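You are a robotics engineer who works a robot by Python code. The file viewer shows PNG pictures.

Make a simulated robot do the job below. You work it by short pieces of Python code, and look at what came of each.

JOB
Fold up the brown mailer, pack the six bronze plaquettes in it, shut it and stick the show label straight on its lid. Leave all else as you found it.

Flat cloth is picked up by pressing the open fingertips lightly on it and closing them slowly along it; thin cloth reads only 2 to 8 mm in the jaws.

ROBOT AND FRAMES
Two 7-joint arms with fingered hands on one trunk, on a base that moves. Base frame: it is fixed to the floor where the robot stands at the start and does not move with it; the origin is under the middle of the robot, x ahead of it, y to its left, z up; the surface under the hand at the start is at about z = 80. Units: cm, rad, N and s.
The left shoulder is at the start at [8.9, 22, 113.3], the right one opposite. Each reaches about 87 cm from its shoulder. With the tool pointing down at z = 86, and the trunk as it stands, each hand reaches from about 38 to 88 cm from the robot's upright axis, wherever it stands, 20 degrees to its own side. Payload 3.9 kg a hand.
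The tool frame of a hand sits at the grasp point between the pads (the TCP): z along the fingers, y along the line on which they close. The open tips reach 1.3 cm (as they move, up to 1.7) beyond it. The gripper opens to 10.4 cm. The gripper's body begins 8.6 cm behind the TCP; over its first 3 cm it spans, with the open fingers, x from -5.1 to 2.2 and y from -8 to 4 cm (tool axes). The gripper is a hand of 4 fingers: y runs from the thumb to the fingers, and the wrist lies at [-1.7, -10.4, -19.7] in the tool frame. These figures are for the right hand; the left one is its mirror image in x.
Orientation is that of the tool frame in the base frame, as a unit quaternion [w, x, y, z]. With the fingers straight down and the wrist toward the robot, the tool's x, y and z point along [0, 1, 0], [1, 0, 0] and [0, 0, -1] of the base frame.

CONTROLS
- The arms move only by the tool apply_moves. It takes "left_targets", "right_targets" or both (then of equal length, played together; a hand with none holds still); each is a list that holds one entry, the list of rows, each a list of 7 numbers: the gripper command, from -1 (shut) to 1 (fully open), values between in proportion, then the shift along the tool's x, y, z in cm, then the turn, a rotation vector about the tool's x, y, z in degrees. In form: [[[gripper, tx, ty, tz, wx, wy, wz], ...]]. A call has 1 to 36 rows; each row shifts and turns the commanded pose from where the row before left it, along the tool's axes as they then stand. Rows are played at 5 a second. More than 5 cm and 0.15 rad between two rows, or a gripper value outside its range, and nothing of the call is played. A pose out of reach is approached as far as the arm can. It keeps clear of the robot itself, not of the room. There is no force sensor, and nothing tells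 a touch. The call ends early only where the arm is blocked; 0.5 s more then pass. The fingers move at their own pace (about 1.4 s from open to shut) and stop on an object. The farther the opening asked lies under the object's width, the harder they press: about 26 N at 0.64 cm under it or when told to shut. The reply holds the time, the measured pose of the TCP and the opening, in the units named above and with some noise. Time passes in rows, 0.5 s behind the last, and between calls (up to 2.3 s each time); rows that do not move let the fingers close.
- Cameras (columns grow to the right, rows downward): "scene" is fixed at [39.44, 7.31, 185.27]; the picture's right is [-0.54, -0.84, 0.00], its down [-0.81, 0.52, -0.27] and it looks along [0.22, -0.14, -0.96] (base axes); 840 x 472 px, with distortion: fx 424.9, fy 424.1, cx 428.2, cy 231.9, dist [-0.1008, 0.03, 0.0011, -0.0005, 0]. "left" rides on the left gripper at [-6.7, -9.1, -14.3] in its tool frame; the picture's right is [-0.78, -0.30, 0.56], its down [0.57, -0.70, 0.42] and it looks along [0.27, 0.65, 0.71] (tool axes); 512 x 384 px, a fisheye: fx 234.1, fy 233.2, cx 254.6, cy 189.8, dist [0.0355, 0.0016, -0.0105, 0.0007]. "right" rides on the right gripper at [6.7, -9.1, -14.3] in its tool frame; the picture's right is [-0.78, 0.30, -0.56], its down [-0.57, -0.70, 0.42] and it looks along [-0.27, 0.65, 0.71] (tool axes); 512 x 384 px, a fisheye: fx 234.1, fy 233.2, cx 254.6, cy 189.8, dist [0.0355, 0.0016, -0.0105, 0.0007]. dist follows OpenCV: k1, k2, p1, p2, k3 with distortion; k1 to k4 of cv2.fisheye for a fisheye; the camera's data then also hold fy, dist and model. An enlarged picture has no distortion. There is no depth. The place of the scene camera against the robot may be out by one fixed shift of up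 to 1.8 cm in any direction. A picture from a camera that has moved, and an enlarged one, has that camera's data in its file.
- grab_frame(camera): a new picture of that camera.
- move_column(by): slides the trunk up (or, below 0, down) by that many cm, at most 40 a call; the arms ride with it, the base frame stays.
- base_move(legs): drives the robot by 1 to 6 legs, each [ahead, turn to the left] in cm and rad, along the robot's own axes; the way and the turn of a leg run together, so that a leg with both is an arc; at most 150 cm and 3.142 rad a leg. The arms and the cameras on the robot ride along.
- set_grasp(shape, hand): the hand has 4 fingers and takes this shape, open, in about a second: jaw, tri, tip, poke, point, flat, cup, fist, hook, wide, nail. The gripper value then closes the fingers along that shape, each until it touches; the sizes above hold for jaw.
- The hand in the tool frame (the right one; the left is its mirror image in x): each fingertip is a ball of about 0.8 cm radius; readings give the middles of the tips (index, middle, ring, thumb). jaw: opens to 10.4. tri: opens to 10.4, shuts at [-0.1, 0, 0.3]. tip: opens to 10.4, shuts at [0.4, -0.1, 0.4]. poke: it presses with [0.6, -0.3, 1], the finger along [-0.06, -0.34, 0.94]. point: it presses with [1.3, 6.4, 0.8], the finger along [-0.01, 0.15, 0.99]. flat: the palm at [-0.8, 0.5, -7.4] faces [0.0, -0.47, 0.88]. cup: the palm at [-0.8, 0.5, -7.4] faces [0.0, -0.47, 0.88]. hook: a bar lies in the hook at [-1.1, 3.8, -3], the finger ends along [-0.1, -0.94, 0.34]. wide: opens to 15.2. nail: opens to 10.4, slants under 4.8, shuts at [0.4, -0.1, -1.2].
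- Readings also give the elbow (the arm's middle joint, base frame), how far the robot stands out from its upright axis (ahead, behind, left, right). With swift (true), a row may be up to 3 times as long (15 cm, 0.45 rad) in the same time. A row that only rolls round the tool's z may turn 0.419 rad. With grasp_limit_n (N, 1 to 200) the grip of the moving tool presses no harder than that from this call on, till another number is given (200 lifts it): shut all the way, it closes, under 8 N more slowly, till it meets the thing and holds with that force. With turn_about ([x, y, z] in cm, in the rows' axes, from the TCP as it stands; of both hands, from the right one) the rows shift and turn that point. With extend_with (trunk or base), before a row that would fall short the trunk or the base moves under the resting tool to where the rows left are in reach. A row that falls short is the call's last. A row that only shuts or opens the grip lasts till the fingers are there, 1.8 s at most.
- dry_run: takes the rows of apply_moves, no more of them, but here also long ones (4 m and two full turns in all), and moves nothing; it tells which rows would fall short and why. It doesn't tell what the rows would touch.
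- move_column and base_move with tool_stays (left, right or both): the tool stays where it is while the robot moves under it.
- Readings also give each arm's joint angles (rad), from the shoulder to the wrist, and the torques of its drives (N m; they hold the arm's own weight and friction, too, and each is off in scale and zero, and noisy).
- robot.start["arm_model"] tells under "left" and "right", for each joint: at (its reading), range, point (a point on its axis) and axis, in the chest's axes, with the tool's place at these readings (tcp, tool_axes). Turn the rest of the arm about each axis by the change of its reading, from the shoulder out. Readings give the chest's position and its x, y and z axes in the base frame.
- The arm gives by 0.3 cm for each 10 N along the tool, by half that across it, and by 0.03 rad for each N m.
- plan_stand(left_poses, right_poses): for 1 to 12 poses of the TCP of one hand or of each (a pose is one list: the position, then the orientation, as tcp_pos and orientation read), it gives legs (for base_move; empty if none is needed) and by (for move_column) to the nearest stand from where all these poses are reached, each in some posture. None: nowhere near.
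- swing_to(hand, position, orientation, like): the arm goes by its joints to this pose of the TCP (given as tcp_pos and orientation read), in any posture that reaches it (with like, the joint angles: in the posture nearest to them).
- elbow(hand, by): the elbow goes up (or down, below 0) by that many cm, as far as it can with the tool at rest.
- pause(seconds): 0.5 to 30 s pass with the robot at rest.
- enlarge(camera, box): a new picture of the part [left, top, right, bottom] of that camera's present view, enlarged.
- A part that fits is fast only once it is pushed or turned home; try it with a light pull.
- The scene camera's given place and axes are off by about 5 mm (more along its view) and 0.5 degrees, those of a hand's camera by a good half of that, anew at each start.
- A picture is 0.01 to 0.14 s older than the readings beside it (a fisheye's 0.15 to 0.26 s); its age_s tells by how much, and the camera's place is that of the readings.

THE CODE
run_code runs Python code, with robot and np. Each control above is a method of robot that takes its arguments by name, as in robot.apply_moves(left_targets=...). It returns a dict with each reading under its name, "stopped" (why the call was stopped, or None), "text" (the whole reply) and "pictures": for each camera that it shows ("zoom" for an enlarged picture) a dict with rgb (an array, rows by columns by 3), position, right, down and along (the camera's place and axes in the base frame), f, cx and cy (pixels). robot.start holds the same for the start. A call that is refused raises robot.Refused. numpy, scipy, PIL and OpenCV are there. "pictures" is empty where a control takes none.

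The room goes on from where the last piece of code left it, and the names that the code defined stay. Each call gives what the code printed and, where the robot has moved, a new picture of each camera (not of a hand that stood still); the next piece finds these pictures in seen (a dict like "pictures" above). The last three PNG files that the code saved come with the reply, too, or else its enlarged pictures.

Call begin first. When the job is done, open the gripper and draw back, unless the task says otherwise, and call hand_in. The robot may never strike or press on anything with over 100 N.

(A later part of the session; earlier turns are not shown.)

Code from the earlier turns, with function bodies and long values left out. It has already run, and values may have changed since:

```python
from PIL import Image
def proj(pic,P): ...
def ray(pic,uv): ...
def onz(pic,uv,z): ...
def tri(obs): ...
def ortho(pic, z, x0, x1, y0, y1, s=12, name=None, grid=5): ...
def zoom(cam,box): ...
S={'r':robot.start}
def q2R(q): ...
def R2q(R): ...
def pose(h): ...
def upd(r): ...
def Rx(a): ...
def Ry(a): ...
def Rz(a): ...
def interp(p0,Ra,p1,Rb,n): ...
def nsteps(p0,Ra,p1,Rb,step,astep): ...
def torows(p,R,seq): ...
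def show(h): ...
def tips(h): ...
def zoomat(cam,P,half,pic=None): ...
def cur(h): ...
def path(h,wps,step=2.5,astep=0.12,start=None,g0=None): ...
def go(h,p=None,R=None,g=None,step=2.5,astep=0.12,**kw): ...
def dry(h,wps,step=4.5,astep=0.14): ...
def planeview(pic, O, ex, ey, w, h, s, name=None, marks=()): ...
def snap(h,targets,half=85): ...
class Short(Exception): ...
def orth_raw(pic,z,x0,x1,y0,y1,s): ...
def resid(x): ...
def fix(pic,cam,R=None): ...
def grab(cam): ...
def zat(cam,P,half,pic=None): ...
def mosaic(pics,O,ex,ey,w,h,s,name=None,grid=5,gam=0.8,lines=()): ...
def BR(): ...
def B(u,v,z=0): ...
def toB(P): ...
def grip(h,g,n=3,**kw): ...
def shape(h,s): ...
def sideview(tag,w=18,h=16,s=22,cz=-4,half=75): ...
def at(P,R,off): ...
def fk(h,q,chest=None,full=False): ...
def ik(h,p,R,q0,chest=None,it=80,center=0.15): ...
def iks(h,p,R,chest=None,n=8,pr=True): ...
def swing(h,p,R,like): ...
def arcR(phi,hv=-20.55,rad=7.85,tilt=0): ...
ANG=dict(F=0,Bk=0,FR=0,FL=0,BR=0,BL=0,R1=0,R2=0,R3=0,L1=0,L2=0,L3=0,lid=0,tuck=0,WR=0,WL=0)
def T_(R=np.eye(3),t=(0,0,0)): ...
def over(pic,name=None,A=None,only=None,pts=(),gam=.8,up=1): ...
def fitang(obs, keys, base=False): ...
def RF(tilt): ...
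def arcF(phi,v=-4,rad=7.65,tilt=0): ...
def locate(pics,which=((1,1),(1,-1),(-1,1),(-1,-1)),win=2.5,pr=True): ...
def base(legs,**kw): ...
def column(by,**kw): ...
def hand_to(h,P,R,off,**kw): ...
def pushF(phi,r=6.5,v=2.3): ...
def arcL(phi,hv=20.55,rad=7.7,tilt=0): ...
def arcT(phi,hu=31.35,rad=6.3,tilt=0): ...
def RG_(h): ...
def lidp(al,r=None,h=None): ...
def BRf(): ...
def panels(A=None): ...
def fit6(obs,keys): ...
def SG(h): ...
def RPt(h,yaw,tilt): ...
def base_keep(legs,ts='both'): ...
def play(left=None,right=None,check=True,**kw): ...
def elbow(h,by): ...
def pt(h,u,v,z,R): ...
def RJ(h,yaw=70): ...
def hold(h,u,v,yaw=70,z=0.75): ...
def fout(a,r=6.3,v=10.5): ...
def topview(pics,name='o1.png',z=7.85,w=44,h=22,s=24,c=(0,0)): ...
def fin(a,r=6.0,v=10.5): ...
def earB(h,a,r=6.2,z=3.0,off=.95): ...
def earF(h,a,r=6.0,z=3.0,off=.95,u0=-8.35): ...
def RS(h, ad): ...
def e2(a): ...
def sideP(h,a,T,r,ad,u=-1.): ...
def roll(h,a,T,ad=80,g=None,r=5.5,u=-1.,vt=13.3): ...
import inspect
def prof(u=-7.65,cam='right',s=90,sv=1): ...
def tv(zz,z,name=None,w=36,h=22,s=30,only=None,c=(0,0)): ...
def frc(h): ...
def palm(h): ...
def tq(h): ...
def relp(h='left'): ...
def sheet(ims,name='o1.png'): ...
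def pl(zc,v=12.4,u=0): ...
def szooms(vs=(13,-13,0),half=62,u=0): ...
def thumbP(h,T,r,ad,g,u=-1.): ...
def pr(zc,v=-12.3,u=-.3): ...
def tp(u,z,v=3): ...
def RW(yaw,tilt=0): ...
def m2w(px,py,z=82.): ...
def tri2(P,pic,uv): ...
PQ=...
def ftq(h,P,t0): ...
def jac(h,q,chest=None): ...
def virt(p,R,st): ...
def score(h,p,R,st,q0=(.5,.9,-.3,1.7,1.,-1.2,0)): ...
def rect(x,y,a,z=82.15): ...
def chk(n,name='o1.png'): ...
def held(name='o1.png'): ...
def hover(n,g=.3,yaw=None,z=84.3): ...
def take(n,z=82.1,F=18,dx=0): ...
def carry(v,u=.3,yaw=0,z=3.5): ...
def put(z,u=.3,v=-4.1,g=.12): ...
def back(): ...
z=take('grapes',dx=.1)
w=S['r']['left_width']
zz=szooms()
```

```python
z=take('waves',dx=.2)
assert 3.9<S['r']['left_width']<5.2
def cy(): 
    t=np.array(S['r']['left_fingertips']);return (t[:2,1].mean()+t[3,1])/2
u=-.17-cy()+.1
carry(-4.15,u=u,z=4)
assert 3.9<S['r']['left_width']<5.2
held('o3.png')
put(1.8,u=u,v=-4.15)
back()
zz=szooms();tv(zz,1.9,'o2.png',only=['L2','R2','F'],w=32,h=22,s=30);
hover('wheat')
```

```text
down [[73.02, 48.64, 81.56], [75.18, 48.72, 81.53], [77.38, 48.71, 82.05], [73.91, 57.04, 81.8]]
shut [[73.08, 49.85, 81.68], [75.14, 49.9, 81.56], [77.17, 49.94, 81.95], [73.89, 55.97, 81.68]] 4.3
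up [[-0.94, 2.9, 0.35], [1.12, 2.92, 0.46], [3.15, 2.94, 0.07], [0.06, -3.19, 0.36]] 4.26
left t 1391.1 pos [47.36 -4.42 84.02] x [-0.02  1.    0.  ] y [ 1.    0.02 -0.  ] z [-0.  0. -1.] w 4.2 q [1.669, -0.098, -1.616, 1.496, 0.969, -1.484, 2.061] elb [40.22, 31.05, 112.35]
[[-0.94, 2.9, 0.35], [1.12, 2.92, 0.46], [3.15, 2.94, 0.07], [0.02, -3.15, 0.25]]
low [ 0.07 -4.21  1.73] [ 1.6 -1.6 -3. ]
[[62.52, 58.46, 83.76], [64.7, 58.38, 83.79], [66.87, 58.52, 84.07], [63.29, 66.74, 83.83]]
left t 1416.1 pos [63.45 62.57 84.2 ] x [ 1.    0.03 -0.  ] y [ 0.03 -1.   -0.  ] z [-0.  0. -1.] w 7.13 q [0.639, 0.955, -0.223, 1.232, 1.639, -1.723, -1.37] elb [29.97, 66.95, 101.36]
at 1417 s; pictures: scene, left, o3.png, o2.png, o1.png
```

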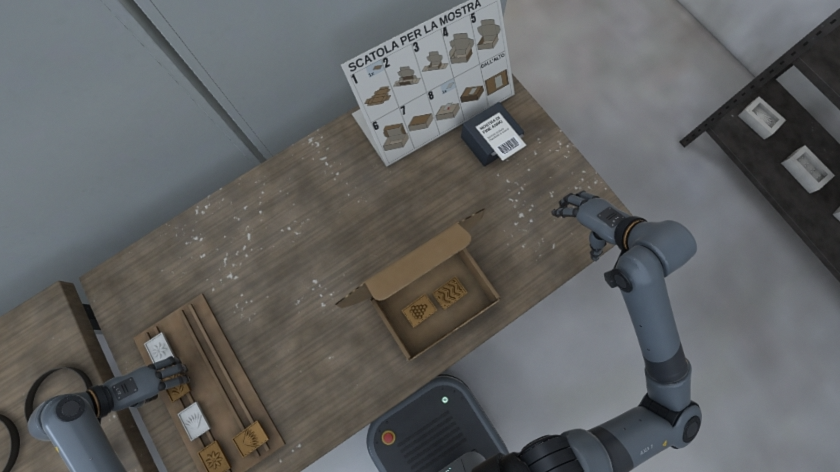

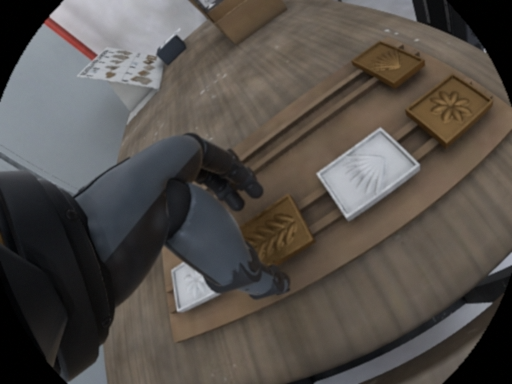

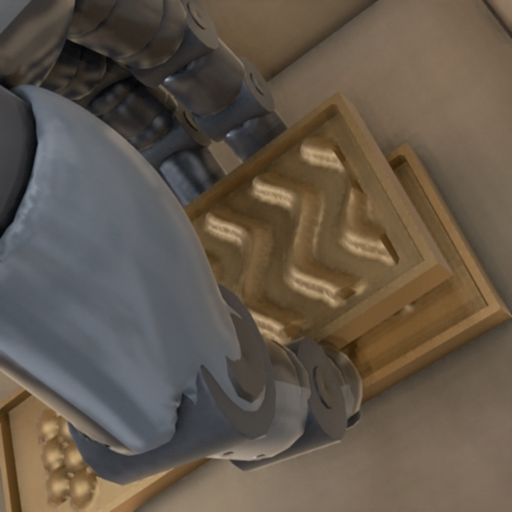

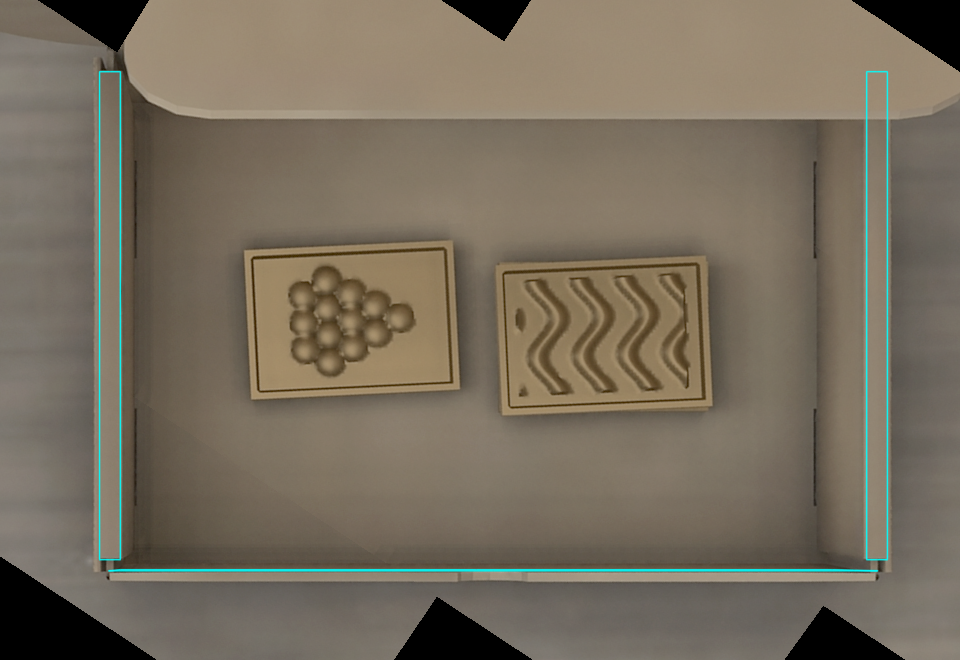

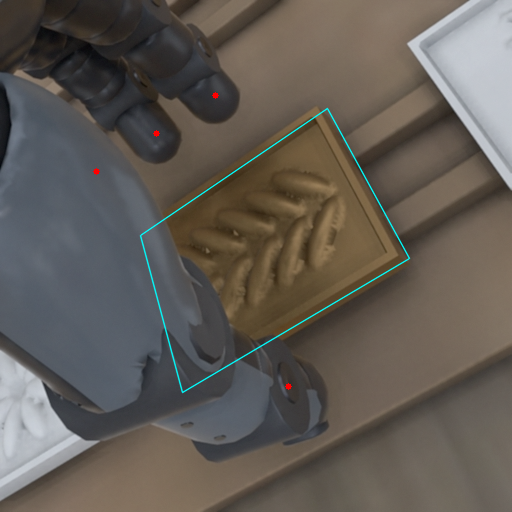

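```python
z=take('wheat',dx=.05)
assert 3.9<S['r']['left_width']<5.2
u=.38-cy()+.1
carry(4.2,u=u,z=4)
assert 3.9<S['r']['left_width']<5.2
put(1.7,u=u,v=4.2)
back()
zz=szooms();tv(zz,1.9,'o2.png',only=['L2','R2','F'],w=32,h=22,s=30);
s=grab('scene');c=(42.7,52.3)
z=zat('scene',np.array([*c,82.15]),36,s)
Image.fromarray(mosaic([z],np.array([*c,82.15]),np.array([0,-1.,0]),np.array([1.,0,0]),10,10,40,grid=0,gam=.7)).save('o3.png')
hover('flower')
```

```text
down [[62.47, 58.47, 81.7], [64.65, 58.39, 81.74], [66.82, 58.53, 82.02], [63.24, 66.75, 81.76]]
shut [[62.76, 60.01, 81.88], [64.61, 60.06, 81.83], [66.76, 60.15, 82.11], [63.38, 66.02, 81.88]] 4.02
up [[-0.8, 2.44, 0.31], [1.05, 2.44, 0.35], [3.2, 2.42, 0.06], [0.01, -3.55, 0.29]] 4.03
left t 1435.9 pos [48.19  3.9  83.92] x [-0.02  1.   -0.  ] y [ 1.    0.02 -0.01] z [-0.01 -0.   -1.  ] w 3.97 q [1.288, 0.14, -1.466, 1.796, 0.625, -1.712, 1.904] elb [41.72, 40.21, 103.64]
[[-0.89, 2.37, 0.37], [1.09, 2.39, 0.38], [3.21, 2.32, 0.03], [0.0, -3.72, 0.27]]
low [1.05 4.1  1.75] [ 2.2 -0.7 -0.7]
[[42.31, 57.76, 83.83], [44.56, 57.83, 83.82], [46.83, 57.82, 84.15], [43.17, 66.13, 83.98]]
left t 1459.5 pos [43.32 61.92 84.26] x [ 1.    0.04 -0.  ] y [ 0.04 -1.   -0.  ] z [-0. -0. -1.] w 6.63 q [-0.264, 1.091, 0.363, 2.058, 1.82, -1.651, -1.211] elb [9.83, 71.84, 99.21]
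at 1460 s; pictures: scene, left, o2.png, o3.png, o1.png
```

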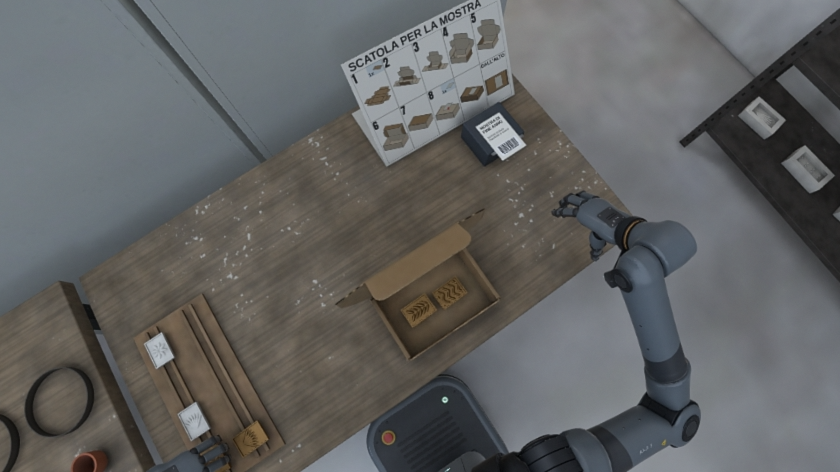

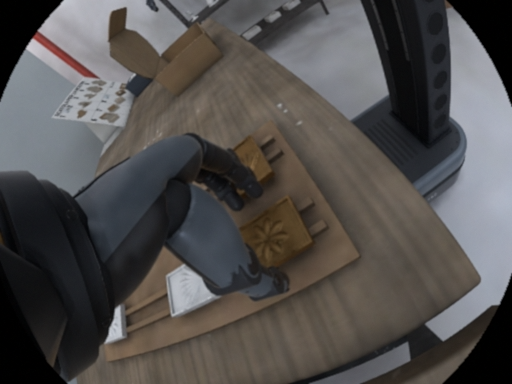

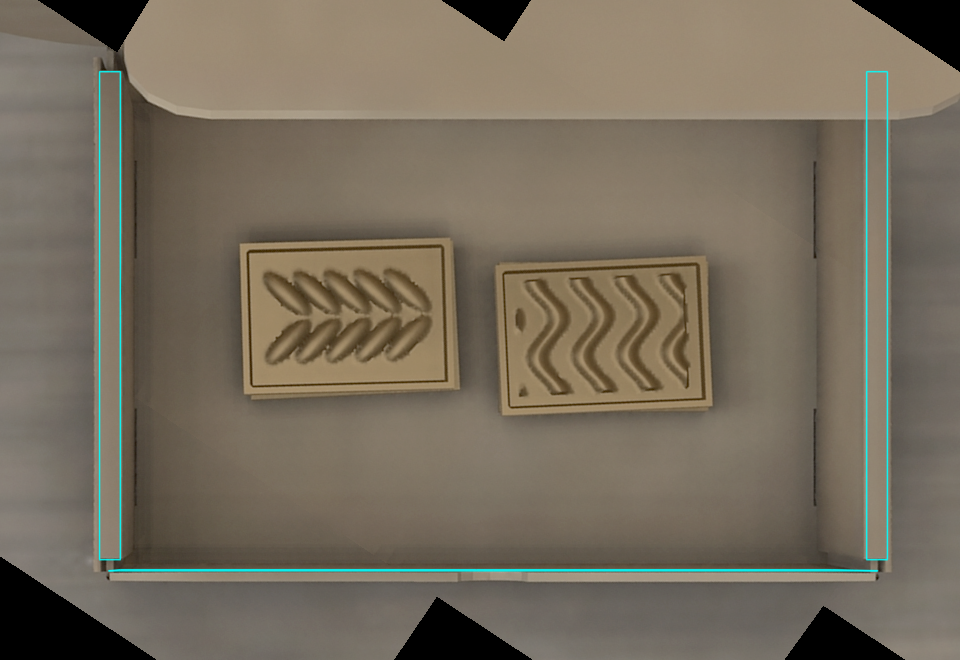

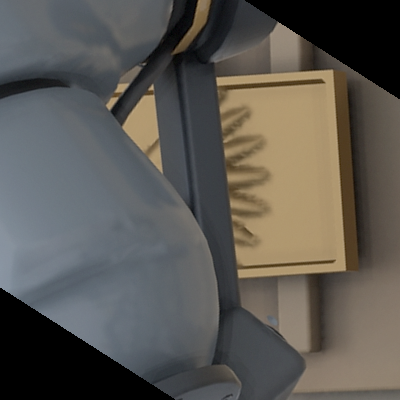

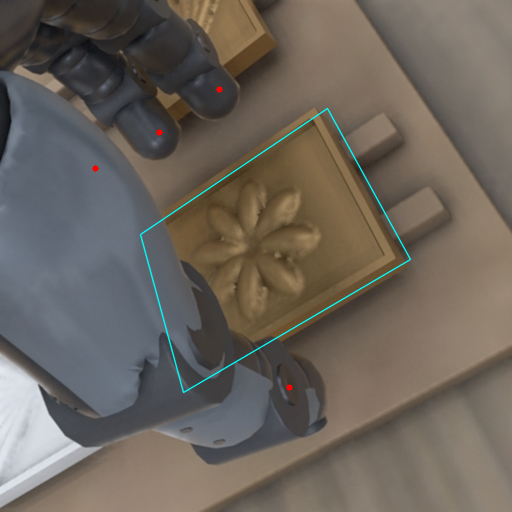

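```python
z=take('flower',dx=.15)
assert 3.8<S['r']['left_width']<5.2
u=-.17-cy()+.05
carry(-4.15,u=u,z=5)
assert 3.7<S['r']['left_width']<5.2
s=grab('scene');c=(43,52.3)
z=zat('scene',np.array([*c,82.15]),36,s)
Image.fromarray(mosaic([z],np.array([*c,82.15]),np.array([0,-1.,0]),np.array([1.,0,0]),10,10,40,grid=0,gam=.7)).save('o3.png')
u=-.17-cy()+.05
put(2.45,u=u,v=-4.15)
play(left=path('left',[(B(-2,16,12),BR()@RW(-20),.3),([48,30,93],RW(-55),.3)],2.5,.1),quiet=True)
zz=szooms();tv(zz,2.3,'o2.png',only=['L2','R2','F'],w=32,h=22,s=30);
```

```text
down [[42.54, 57.68, 81.72], [44.79, 57.75, 81.71], [47.06, 57.74, 82.04], [43.42, 66.05, 81.87]]
shut [[42.63, 58.69, 81.79], [44.81, 58.92, 81.76], [46.8, 58.98, 82.1], [43.5, 64.88, 81.9]] 4.33
up [[-1.02, 3.12, 0.34], [1.17, 2.96, 0.37], [3.16, 2.97, 0.02], [0.06, -3.04, 0.23]] 4.35
left t 1479.6 pos [47.14 -4.45 85.1 ] x [-0.02  1.    0.  ] y [ 1.    0.02 -0.  ] z [-0.  0. -1.] w 4.29 q [1.691, -0.089, -1.595, 1.51, 0.991, -1.501, 2.059] elb [40.36, 31.01, 112.93]
[[-1.02, 2.96, 0.44], [1.06, 2.92, 0.3], [3.18, 2.95, 0.0], [0.06, -3.04, 0.23]]
low [-0.11 -4.16  2.5 ] [-1.7 -0.   2.3]
at 1497 s; pictures: scene, left, o1.png, o3.png, o2.png
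```

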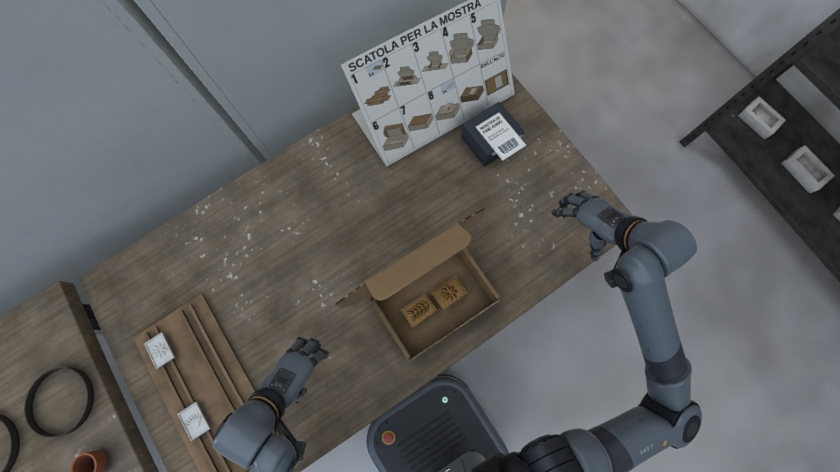

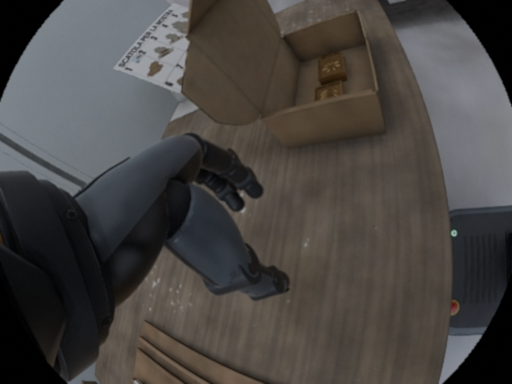

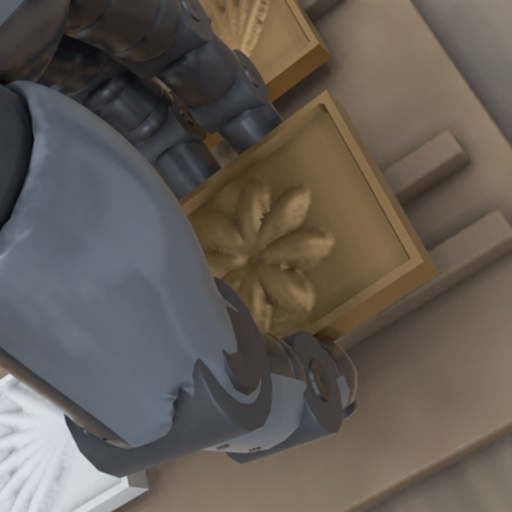

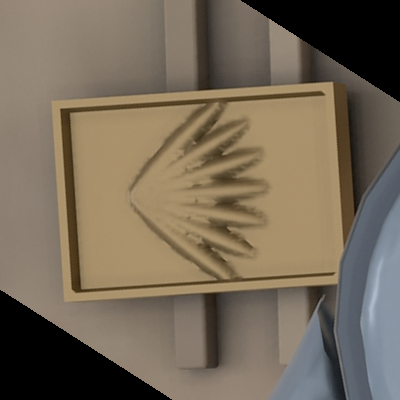

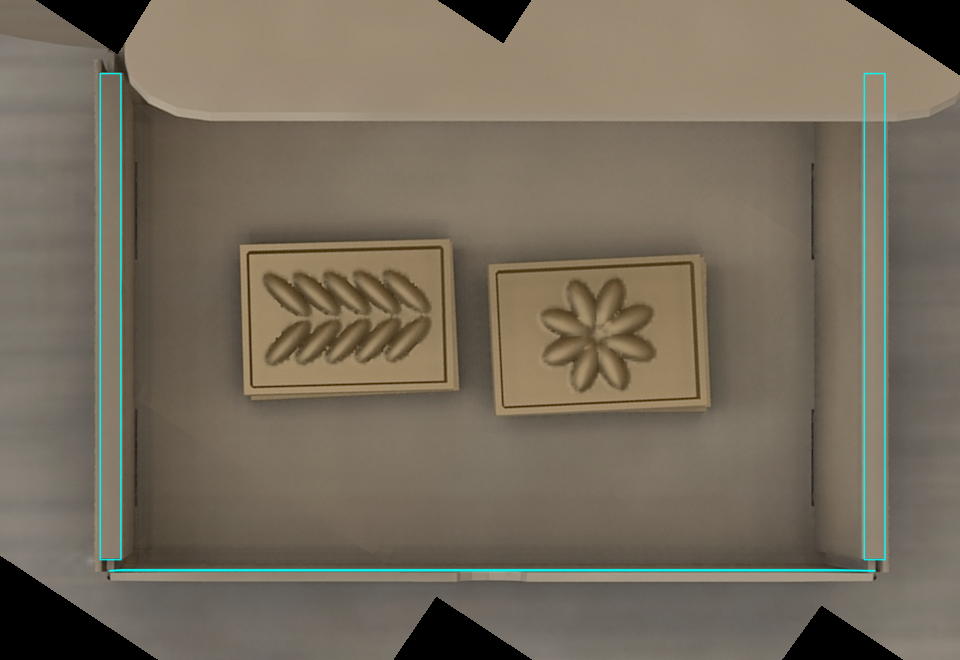

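```python
PQ['shell']=(43.21,52.34,93.7)
hover('shell',g=.72,yaw=-86.3)
```

```text
[[42.19, 47.07, 84.05], [44.45, 47.32, 84.05], [46.83, 47.42, 84.4], [42.66, 57.67, 84.21]]
left t 1503.9 pos [43.02 52.37 84.51] x [ 1.    0.07 -0.  ] y [ 0.07 -1.    0.  ] z [-0. -0. -1.] w 8.87 q [-0.194, 0.892, 0.255, 2.297, 1.627, -1.658, -0.944] elb [10.48, 68.39, 94.1]
at 1505 s; pictures: scene, left, o1.png
```

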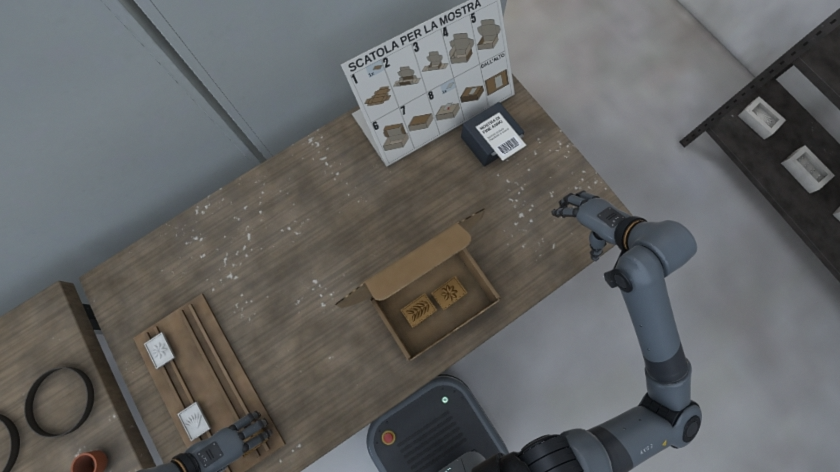

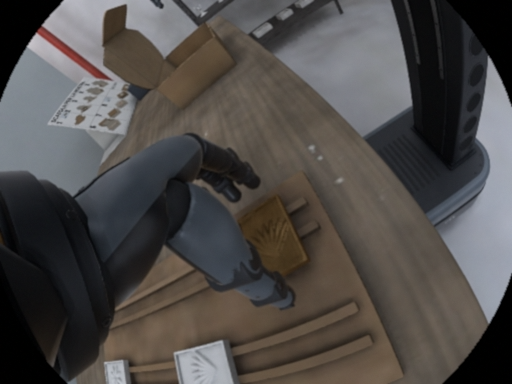

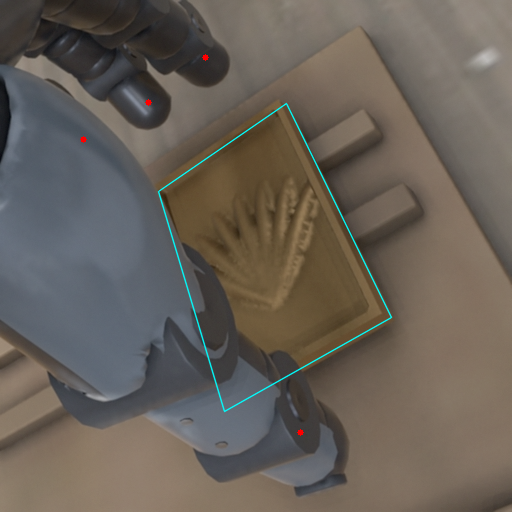

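```python
p,R=cur('left');P=np.array([p[0]+.1,p[1],0])
go('left',P+[0,0,82.1],R,g=.66,step=.45,quiet=True);print(tips('left').round(2).tolist())
grip('left',.05,8,grasp_limit_n=18);print(tips('left').round(2).tolist(),S['r']['left_width'])
go('left',P+[0,0,84.6],R,step=.5,quiet=True);print(S['r']['left_fingertips'],S['r']['left_width']);held()
```

```text
[[42.33, 47.46, 81.78], [44.48, 47.45, 81.71], [46.74, 47.59, 82.03], [42.64, 57.65, 81.86]]
[[42.27, 48.42, 81.75], [44.42, 48.49, 81.79], [46.55, 49.1, 82.09], [42.77, 56.57, 81.87]] 6.65
[[-1.03, 3.99, 0.45], [1.12, 4.07, 0.41], [3.29, 3.62, 0.1], [-0.03, -4.16, 0.27]] 6.67
at 1513 s; pictures: scene, left, o1.png
```

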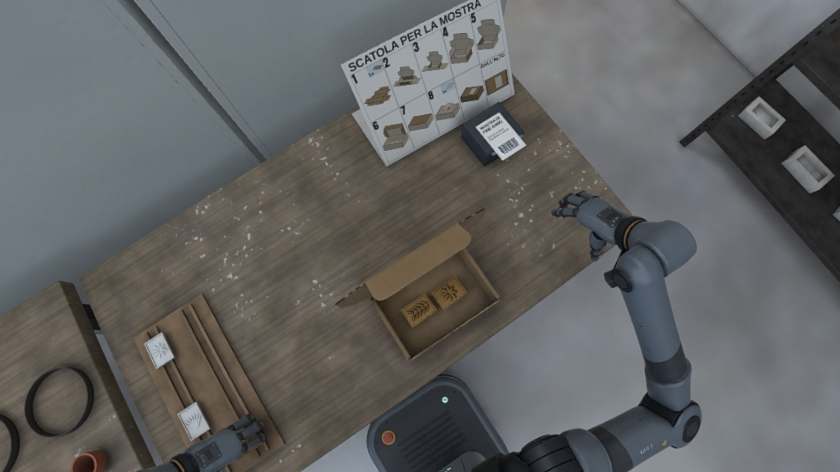

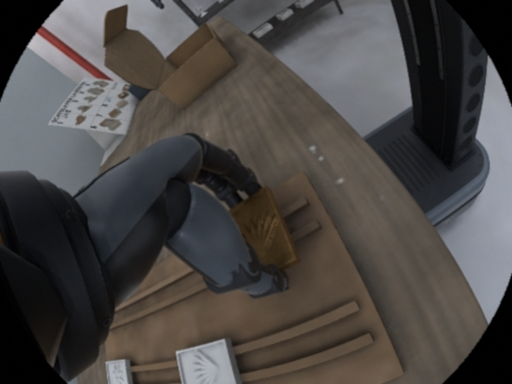

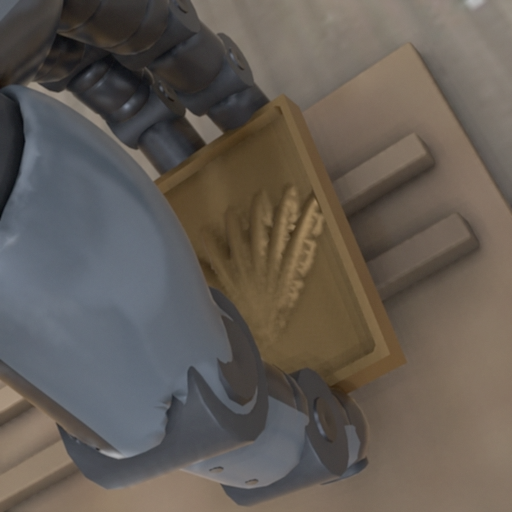

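```python
p,R=cur('left');Rb=BR()@RW(0)
W=[([p[0]+1,p[1],90],R),([50,36,92.5],RW(-50)),(B(-.8,16,11.5),BR()@RW(-20)),(B(-.5,4.4,11),Rb),(B(-.2,4.4,9),Rb),(B(.45,4.4,4.5),Rb)]
play(left=path('left',W,1.8,.08),quiet=True);print(S['r']['left_fingertips']);held('o3.png')
assert S['r']['left_width']>6
t0=tq('left')
go('left',B(.5,4.4,3.1),step=.4,quiet=True)
go('left',B(.5,4.4,2.5),step=.15,quiet=True);print(toB(pose('left')[0]),ftq('left',pose('left')[0],t0).round(1))
for F in (6,2): grip('left',.05,2,grasp_limit_n=F)
play(left=path('left',[(None,None,.25,1),(None,None,.52,5)]),quiet=True,grasp_limit_n=18)
go('left',B(.4,4.4,4.6),step=.6,quiet=True)
play(left=path('left',[(B(0,4.4,6),None,.2),(B(-1.5,4.4,9),None,0),(B(-2,4.4,11.5),)],1.5),quiet=True)
play(left=path('left',[(B(-2,16,12),BR()@RW(-20),.3),([48,36,96],RW(-55),.3)],2.5,.1),quiet=True)
zz=szooms();tv(zz,2.6,'o2.png',only=['L2','R2','F'],w=32,h=22,s=30);
```

```text
[[-1.03, 3.99, 0.45], [1.12, 4.07, 0.41], [3.29, 3.62, 0.1], [-0.03, -4.16, 0.27]]
[0.62 4.5  2.57] [ 1.4  0.3 -0.4]
DRY: ['left hand would fall short: row 12, 13, 14 (row 12: joint 4, 6 at its end (1 is at the shoulder); short by 2.4 cm and 0.07 rad; another posture of the arm reaches the last pose; with extend_with the robot looks for a place from which the rows are in reach)', 'left fingertips at the last pose, as now bent (base frame): [[48.9, 32.8, 95.7], [50.7, 33.9, 95.7], [52.4, 35.2, 96.0], [45.8, 38.9, 95.8]]']
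Traceback (most recent call last):
  File "code181", line 12, in <module>
    play(left=path('left',[(B(-2,16,12),BR()@RW(-20),.3),([48,36,96],RW(-55),.3)],2.5,.1),quiet=True)
    ~~~~^^^^^^^^^^^^^^^^^^^^^^^^^^^^^^^^^^^^^^^^^^^^^^^^^^^^^^^^^^^^^^^^^^^^^^^^^^^^^^^^^^^^^^^^^^^^^
  File "code75", line 14, in play
    print('DRY:',t.split('\n')[0:2]);raise Short()
                                     ^^^^^^^^^^^^^
Short
at 1537 s; pictures: scene, left, o3.png
```

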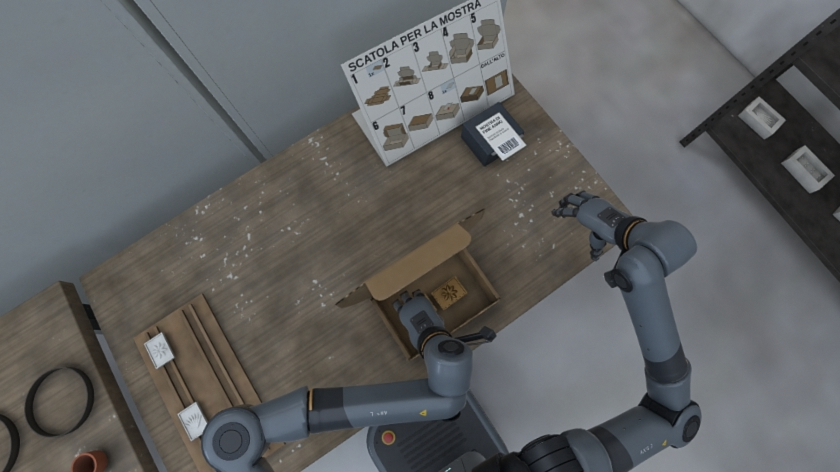

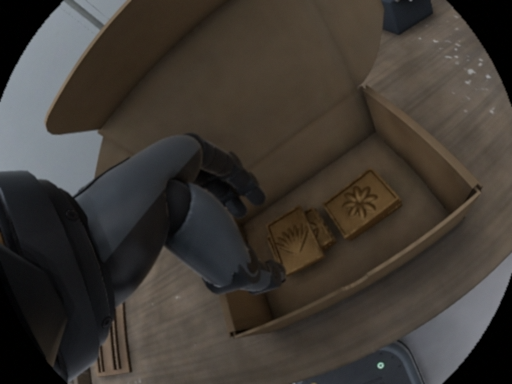

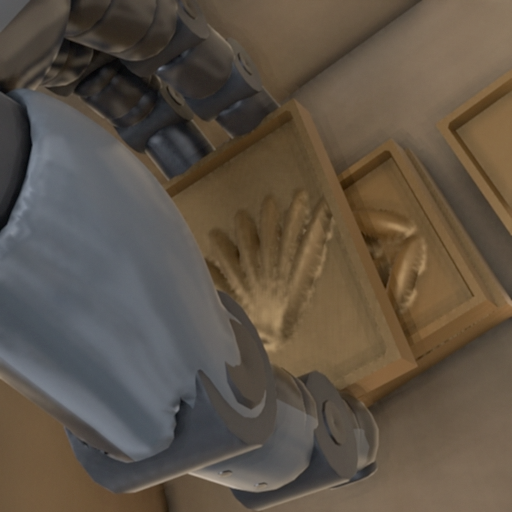

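```python
base([[-45,0]])
zz=szooms();tv(zz,2.6,'o2.png',only=['L2','R2','F'],w=32,h=22,s=30);
b=S['r']['robot x, y, heading']
go('left',[b[0]+44,b[1]+10,99],RW(-25),quiet=True)
go('left',[b[0]+46,b[1]+32,100],RW(-45),quiet=True)
go('right',[b[0]+46,b[1]-32,100],RW(45),quiet=True)
show('left');show('right')
column(17)
base([[0,-.61],[41,0],[0,.61]])
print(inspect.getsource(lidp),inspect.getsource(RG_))
```

```text
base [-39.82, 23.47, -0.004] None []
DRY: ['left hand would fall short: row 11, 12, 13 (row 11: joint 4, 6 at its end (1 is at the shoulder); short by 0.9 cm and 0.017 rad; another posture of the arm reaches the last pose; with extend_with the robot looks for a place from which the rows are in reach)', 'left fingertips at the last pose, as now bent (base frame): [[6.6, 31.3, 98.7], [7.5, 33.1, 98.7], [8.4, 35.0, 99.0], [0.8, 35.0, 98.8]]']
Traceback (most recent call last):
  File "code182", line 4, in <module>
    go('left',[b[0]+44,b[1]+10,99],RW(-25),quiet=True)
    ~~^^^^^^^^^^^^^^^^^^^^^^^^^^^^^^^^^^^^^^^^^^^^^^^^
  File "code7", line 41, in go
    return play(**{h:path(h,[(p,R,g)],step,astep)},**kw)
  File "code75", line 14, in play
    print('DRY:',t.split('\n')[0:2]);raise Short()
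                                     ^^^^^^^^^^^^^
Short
at 1544 s; pictures: scene, right, left, o2.png
```

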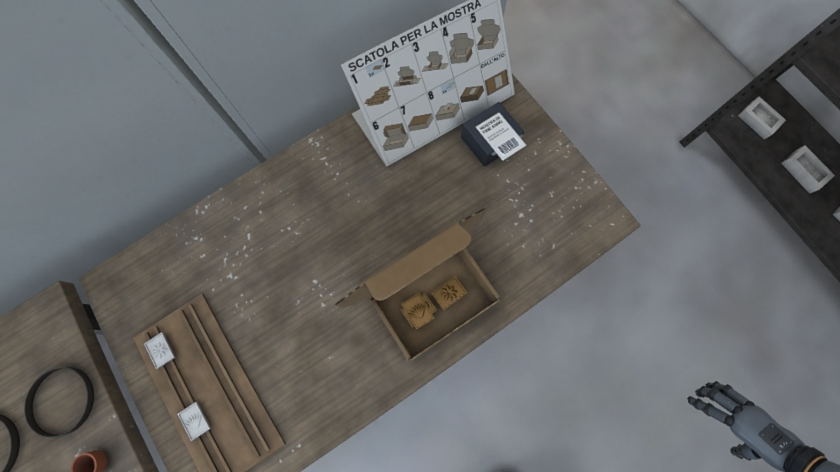

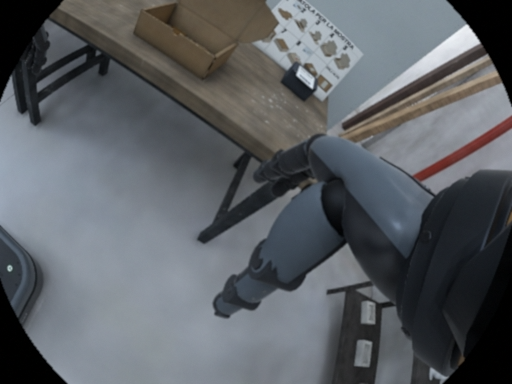

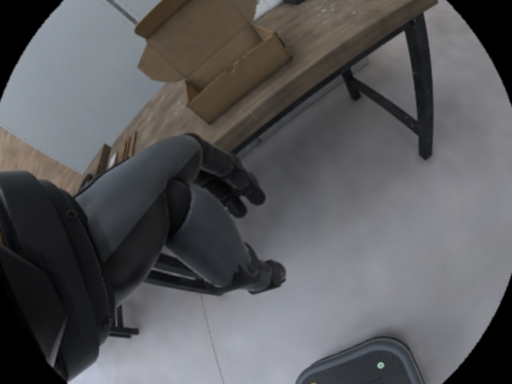

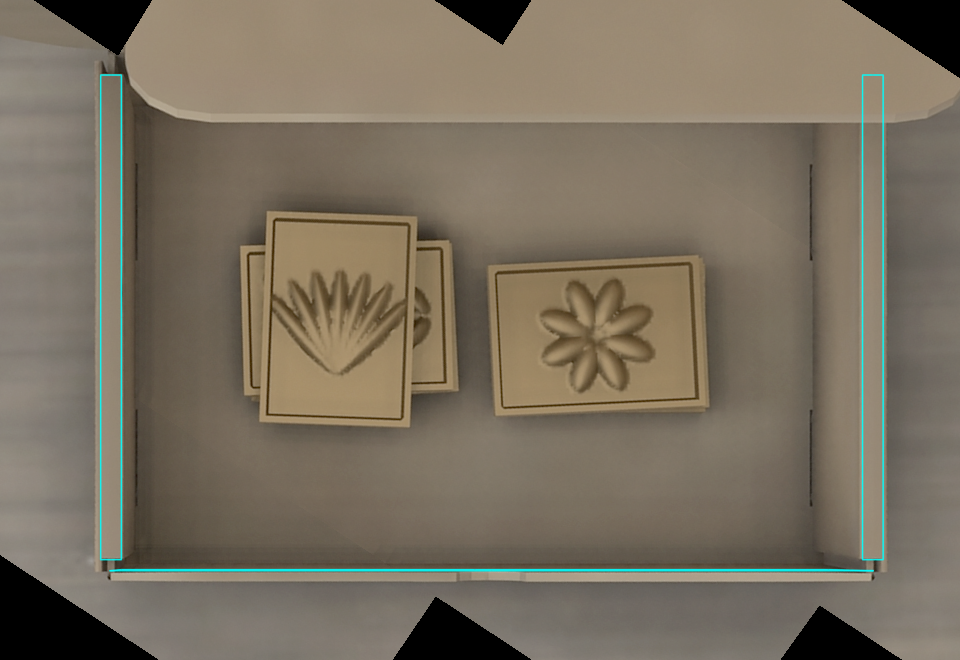

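```python
HG=[8.15,7.91]
def LF(lam):
    t=np.radians(lam);return B(HG[0],0,HG[1]),BR()@[-np.sin(t),0,np.cos(t)],BR()@[-np.cos(t),0,-np.sin(t)],BR()[:,1]
def RYZ(y,z): return np.stack([np.cross(y,z),y,z],1)
def wingP(h,al,ga,x=5.,y=10.3,lam=-1.):
    H,ey,en,ev=LF(lam);ev=ev*SG(h);a,g=np.radians([al,ga])
    R=RYZ(np.sin(g)*ev-np.cos(g)*en,-(np.cos(g)*ev+np.sin(g)*en))
    return at(H+y*ey+(11.3+x*np.cos(a))*ev+x*np.sin(a)*en,R,[0,0,.3]),R
def tuckP(h,be,ga,r=5.3,v=3.,lam=-1.):
    H,ey,en,ev=LF(lam);a,g=np.radians([be,ga])
    R=RYZ(np.sin(g)*ey-np.cos(g)*en,-(np.cos(g)*ey+np.sin(g)*en))
    return at(H+(15.55+r*np.cos(a))*ey+SG(h)*v*ev+r*np.sin(a)*en,R,[0,0,.3]),R
def corner(h,lam,al=94,x=4.2,y=10.8,d=1.6,op=0.):
    H,ey,en,ev=LF(lam);ev=ev*SG(h);a=np.radians(al)
    T=H+y*ey+(11.3+x*np.cos(a)+(.75+op)*np.sin(a))*ev+(x*np.sin(a)-(.75+op)*np.cos(a))*en
    F=H+y*ey+(11.3-d)*ev-(.8+op)*en
    L=np.linalg.norm(F-T);yy=(F-T)/L;zz=np.cross(yy,ey);zz*=np.sign(zz@-ev)
    R=RYZ(yy,zz);return at((T+F)/2,R,[0,0,.35]),R,(L-6.9)/5.2
def chain(h,W,st,seeds=None):
    out=[]
    for q in seeds or [(.5,.9,-.3,1.7,1.,-1.2,0),(.3,.6,0,1.8,2.,-1.2,-1.5),(.3,.6,0,1.8,0,-.8,1.5),(.3,.6,0,1.8,-1.,1.,0),(.3,.6,0,1.8,1.,1.,0)]:
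        qs=[];ms=[]
        for w in W:
            p,R=virt(w[0],w[1],st);q,e,m=ik(h,p,R,q,it=40)
            qs.append(q);ms.append(m if e<.1 else -1)
        if min(ms)>0 and not any(np.abs(qs[0]-o[0][0]).max()<.3 for o in out): out.append((qs,ms))
    for qs,ms in out: print(h,'margins',np.round(ms,2),'\n  ',qs[0],qs[-1],'elbow z',[round(fk(h,q,None,True)[2][3][2]) for q in qs])
    return out
st_=(-8,0,0)
print('tuck');o1=chain('left',[tuckP('left',b,g) for b,g in((52,45),(75,58),(104,76))],st_)
print('wing');o2=chain('left',[wingP('left',a,g) for a,g in((0,8),(35,30),(70,52),(103,75))],st_)
print('corner');o3=chain('left',[corner('left',l)[:2] for l in(0,20,40,55)],st_)
```

```text
tuck
left margins [0.39 0.41 0.58] 
   [ 0.62  0.3  -0.71  2.12 -0.46 -1.45  0.88] [ 0.32  0.42 -0.81  1.93 -1.36 -0.97  1.56] elbow z [90, 87, 87]
wing
left margins [0.6  0.35 0.39 0.23] 
   [ 0.18  0.55 -0.    1.91  1.52 -0.69  0.8 ] [ 0.08  0.14 -0.66  1.92 -1.23 -1.16  2.77] elbow z [88, 85, 83, 83]
left margins [0.61 0.35 0.39 0.23] 
   [ 0.22  0.87 -0.19  1.91  1.81 -0.42  0.75] [ 0.08  0.14 -0.66  1.92 -1.23 -1.16  2.77] elbow z [94, 85, 83, 83]
corner
left margins [0.8  0.8  0.76 0.7 ] 
   [ 0.49  0.5  -0.    1.51  1.93 -1.21  0.45] [ 0.26  0.43  0.06  1.63  2.14 -1.31 -0.65] elbow z [91, 89, 88, 87]
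left margins [0.54 0.92 0.95 0.96] 
   [ 1.08  1.15 -1.51  1.44  0.44  0.91  2.47] [ 0.61  1.09 -1.08  1.53  0.21  1.05  1.51] elbow z [109, 107, 104, 101]
at 1544 s; pictures: none, as the robot has not moved
```

```python
b=S['r']['robot x, y, heading']
for h in ('left','right'):
    p,R=wingP(h,0,8);p=p+[-8,SG(h)*12,3]
    p,R=virt(p,R,st_)
    q,e,m=ik(h,p,R,[.2,.7,-.1,1.9,1.6,-.6,.8]);print(q,e,m,p)
    swing(h,p,R,q)
column(17)
base([[-2.2,0],[0,-.61],[41,0],[0,.61]])
show('left');show('right')
```

```text
[-0.03  0.59  0.4   2.02  1.78 -0.98  0.72] 5.800786207255998e-14 0.4950490708386388 [ 15.52  51.6  101.21]
left t 1550.0 pos [ 15.5   51.67 101.3 ] x [-0.02 -0.   -1.  ] y [ 0.99  0.15 -0.02] z [ 0.15 -0.99 -0.  ] w 5.13 q [-0.159, 1.272, 0.155, 1.901, 2.697, -0.56, 0.201] elb [-32.21, 73.31, 103.7]
[ 0.    0.59  0.41  1.97  1.81 -1.02  0.69] 2.929009390736494e-14 0.5397703129444837 [ 15.8   -5.59 101.21]
right t 1552.6 pos [ 16.    -5.67 101.27] x [0.02 0.   1.  ] y [ 0.99 -0.13 -0.02] z [ 0.13  0.99 -0.  ] w 9.53 q [-0.119, 1.323, 0.108, 1.845, 2.798, -0.595, 0.131] elb [-31.21, -27.16, 104.66]
column [-39.43, 23.29, 128.71] None
base [-8.36, -0.37, -0.003] None []
left t 1562.2 pos [ 46.97  28.04 118.15] x [-0.02 -0.   -1.  ] y [ 0.99  0.15 -0.01] z [ 0.15 -0.99 -0.  ] w 5.13 q [-0.157, 1.286, 0.15, 1.901, 2.716, -0.555, 0.19] elb [-0.79, 50.18, 120.54]
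right t 1562.2 pos [ 47.24 -28.89 118.22] x [0.02 0.   1.  ] y [ 0.99 -0.13 -0.02] z [ 0.13  0.99 -0.01] w 9.53 q [-0.12, 1.328, 0.108, 1.843, 2.806, -0.595, 0.124] elb [-0.15, -50.68, 121.75]
at 1562 s; pictures: scene, right, left
```

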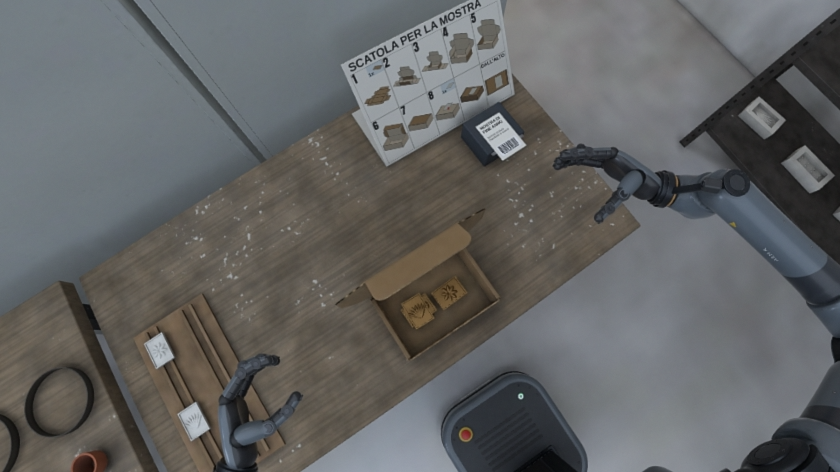

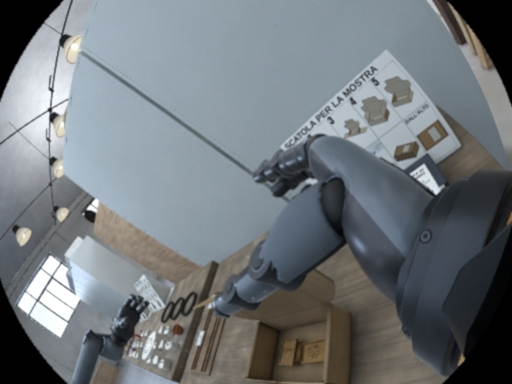

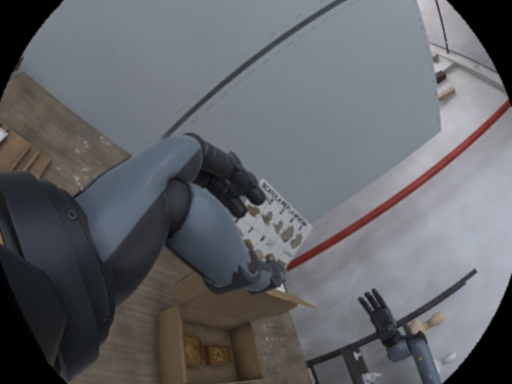

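```python
column(-17);elbow('left',-12);elbow('right',-12)
ANG.update(Bk=89,lid=0,tuck=52,WL=-2,WR=0)
s=grab('scene');zs=zat('scene',B(6,0,18),100,s)
Image.fromarray(over(zs,only=['lid','tuck','WL','WR','L2','R2'])).save('o1.png')
for h,n in (('left','o2.png'),('right','o3.png')):
    z=zat(h,B(6,SG(h)*8,17),120);Image.fromarray(over(z,only=['lid','tuck','WL','WR','L2','R2','Bk'])).save(n)
```

```text
column [-7.95, -0.08, 111.69] None
left elbow [-0.5, 43.74, 91.81] [-0.09  0.79  0.33  2.    1.97 -0.81  0.65] None
right elbow [-0.22, -44.94, 93.02] [-0.08  0.85  0.31  1.95  2.06 -0.81  0.6 ] None
at 1572 s; pictures: scene, right, left, o1.png, o2.png, o3.png
```

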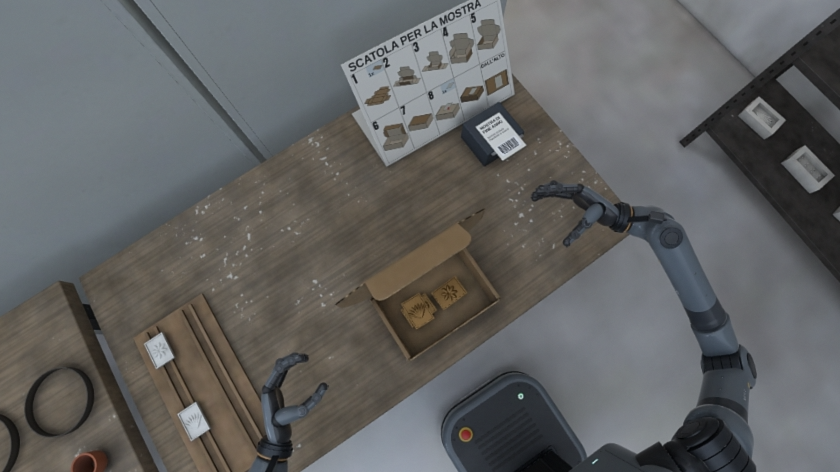

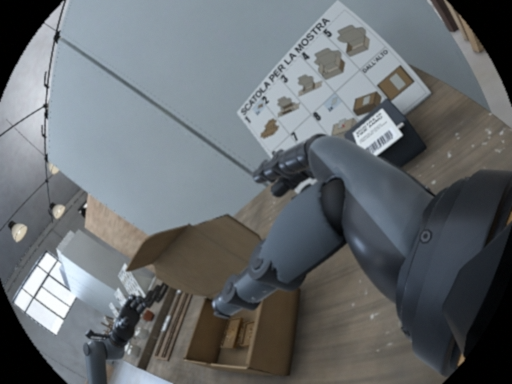

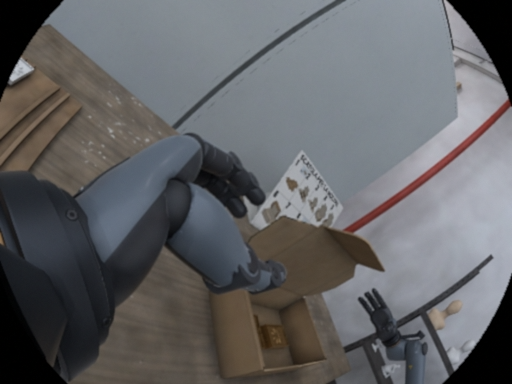

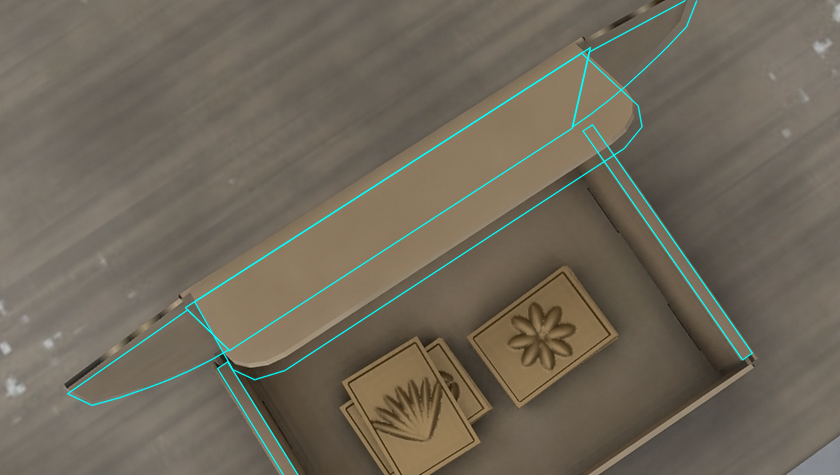

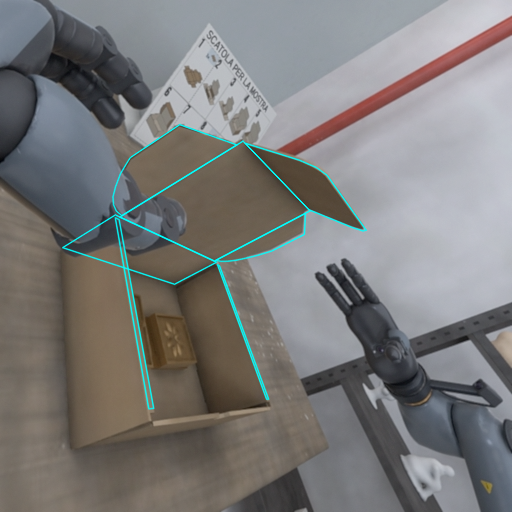

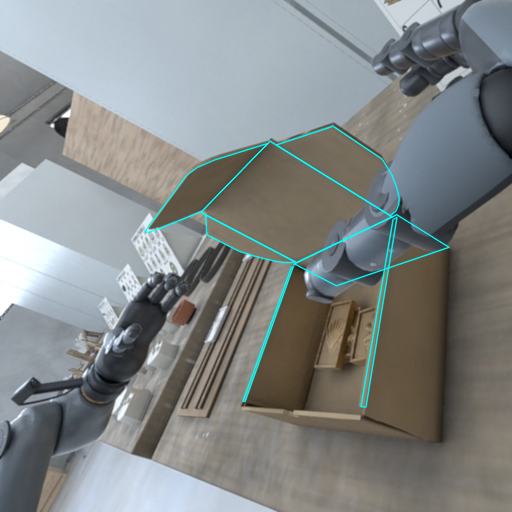

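```python
HG=[8.15,7.91];LAM=-1.5
def wpre(h):
    p,R=wingP(h,0,8,lam=LAM)
    play(**{h:path(h,[(p-R[:,2]*7,R,-.25),(p,R,-.25)],1.5)},quiet=True)
def wcarry(h,a0,a1,step=5):
    A=np.linspace(a0,a1,int(abs(a1-a0)/step)+2)[1:]
    return [wingP(h,a,8+a*.62,lam=LAM) for a in A]
wpre('left')
z=zat('left',B(8,15,18),100);Image.fromarray(over(z,only=['lid','tuck','WL'],pts=tips('left'))).save('o1.png')
grip('left',-1,6,grasp_limit_n=12);print(toB(tips('left')))
dry('left',wcarry('left',0,103,10))
play(left=path('left',wcarry('left',0,50,4),1),quiet=True)
z=zat('right',B(6,4,18),100);Image.fromarray(over(z,A={'WL':50},only=['lid','tuck','WL','L2'],pts=tips('left'))).save('o2.png');show('left')
```

```text
[[ 8.8  16.26 19.03]
 [ 9.08 16.33 17.16]
 [ 9.03 16.73 15.29]
 [ 7.46 16.13 18.24]]
left every row is in reach
left fingertips at the last pose, as now bent (base frame): [[50.7, 10.3, 99.0], [50.8, 10.5, 97.2], [50.3, 10.7, 95.4], [50.2, 9.0, 98.4]]
left t 1584.5 pos [51.35 14.73 98.25] x [-0.03  0.   -1.  ] y [ 0.77  0.64 -0.02] z [ 0.64 -0.77 -0.02] w 0.01 q [-0.094, 0.098, -0.222, 2.203, 0.056, -0.548, 1.604] elb [-1.02, 24.53, 82.68]
at 1585 s; pictures: scene, left, o1.png, o2.png
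```

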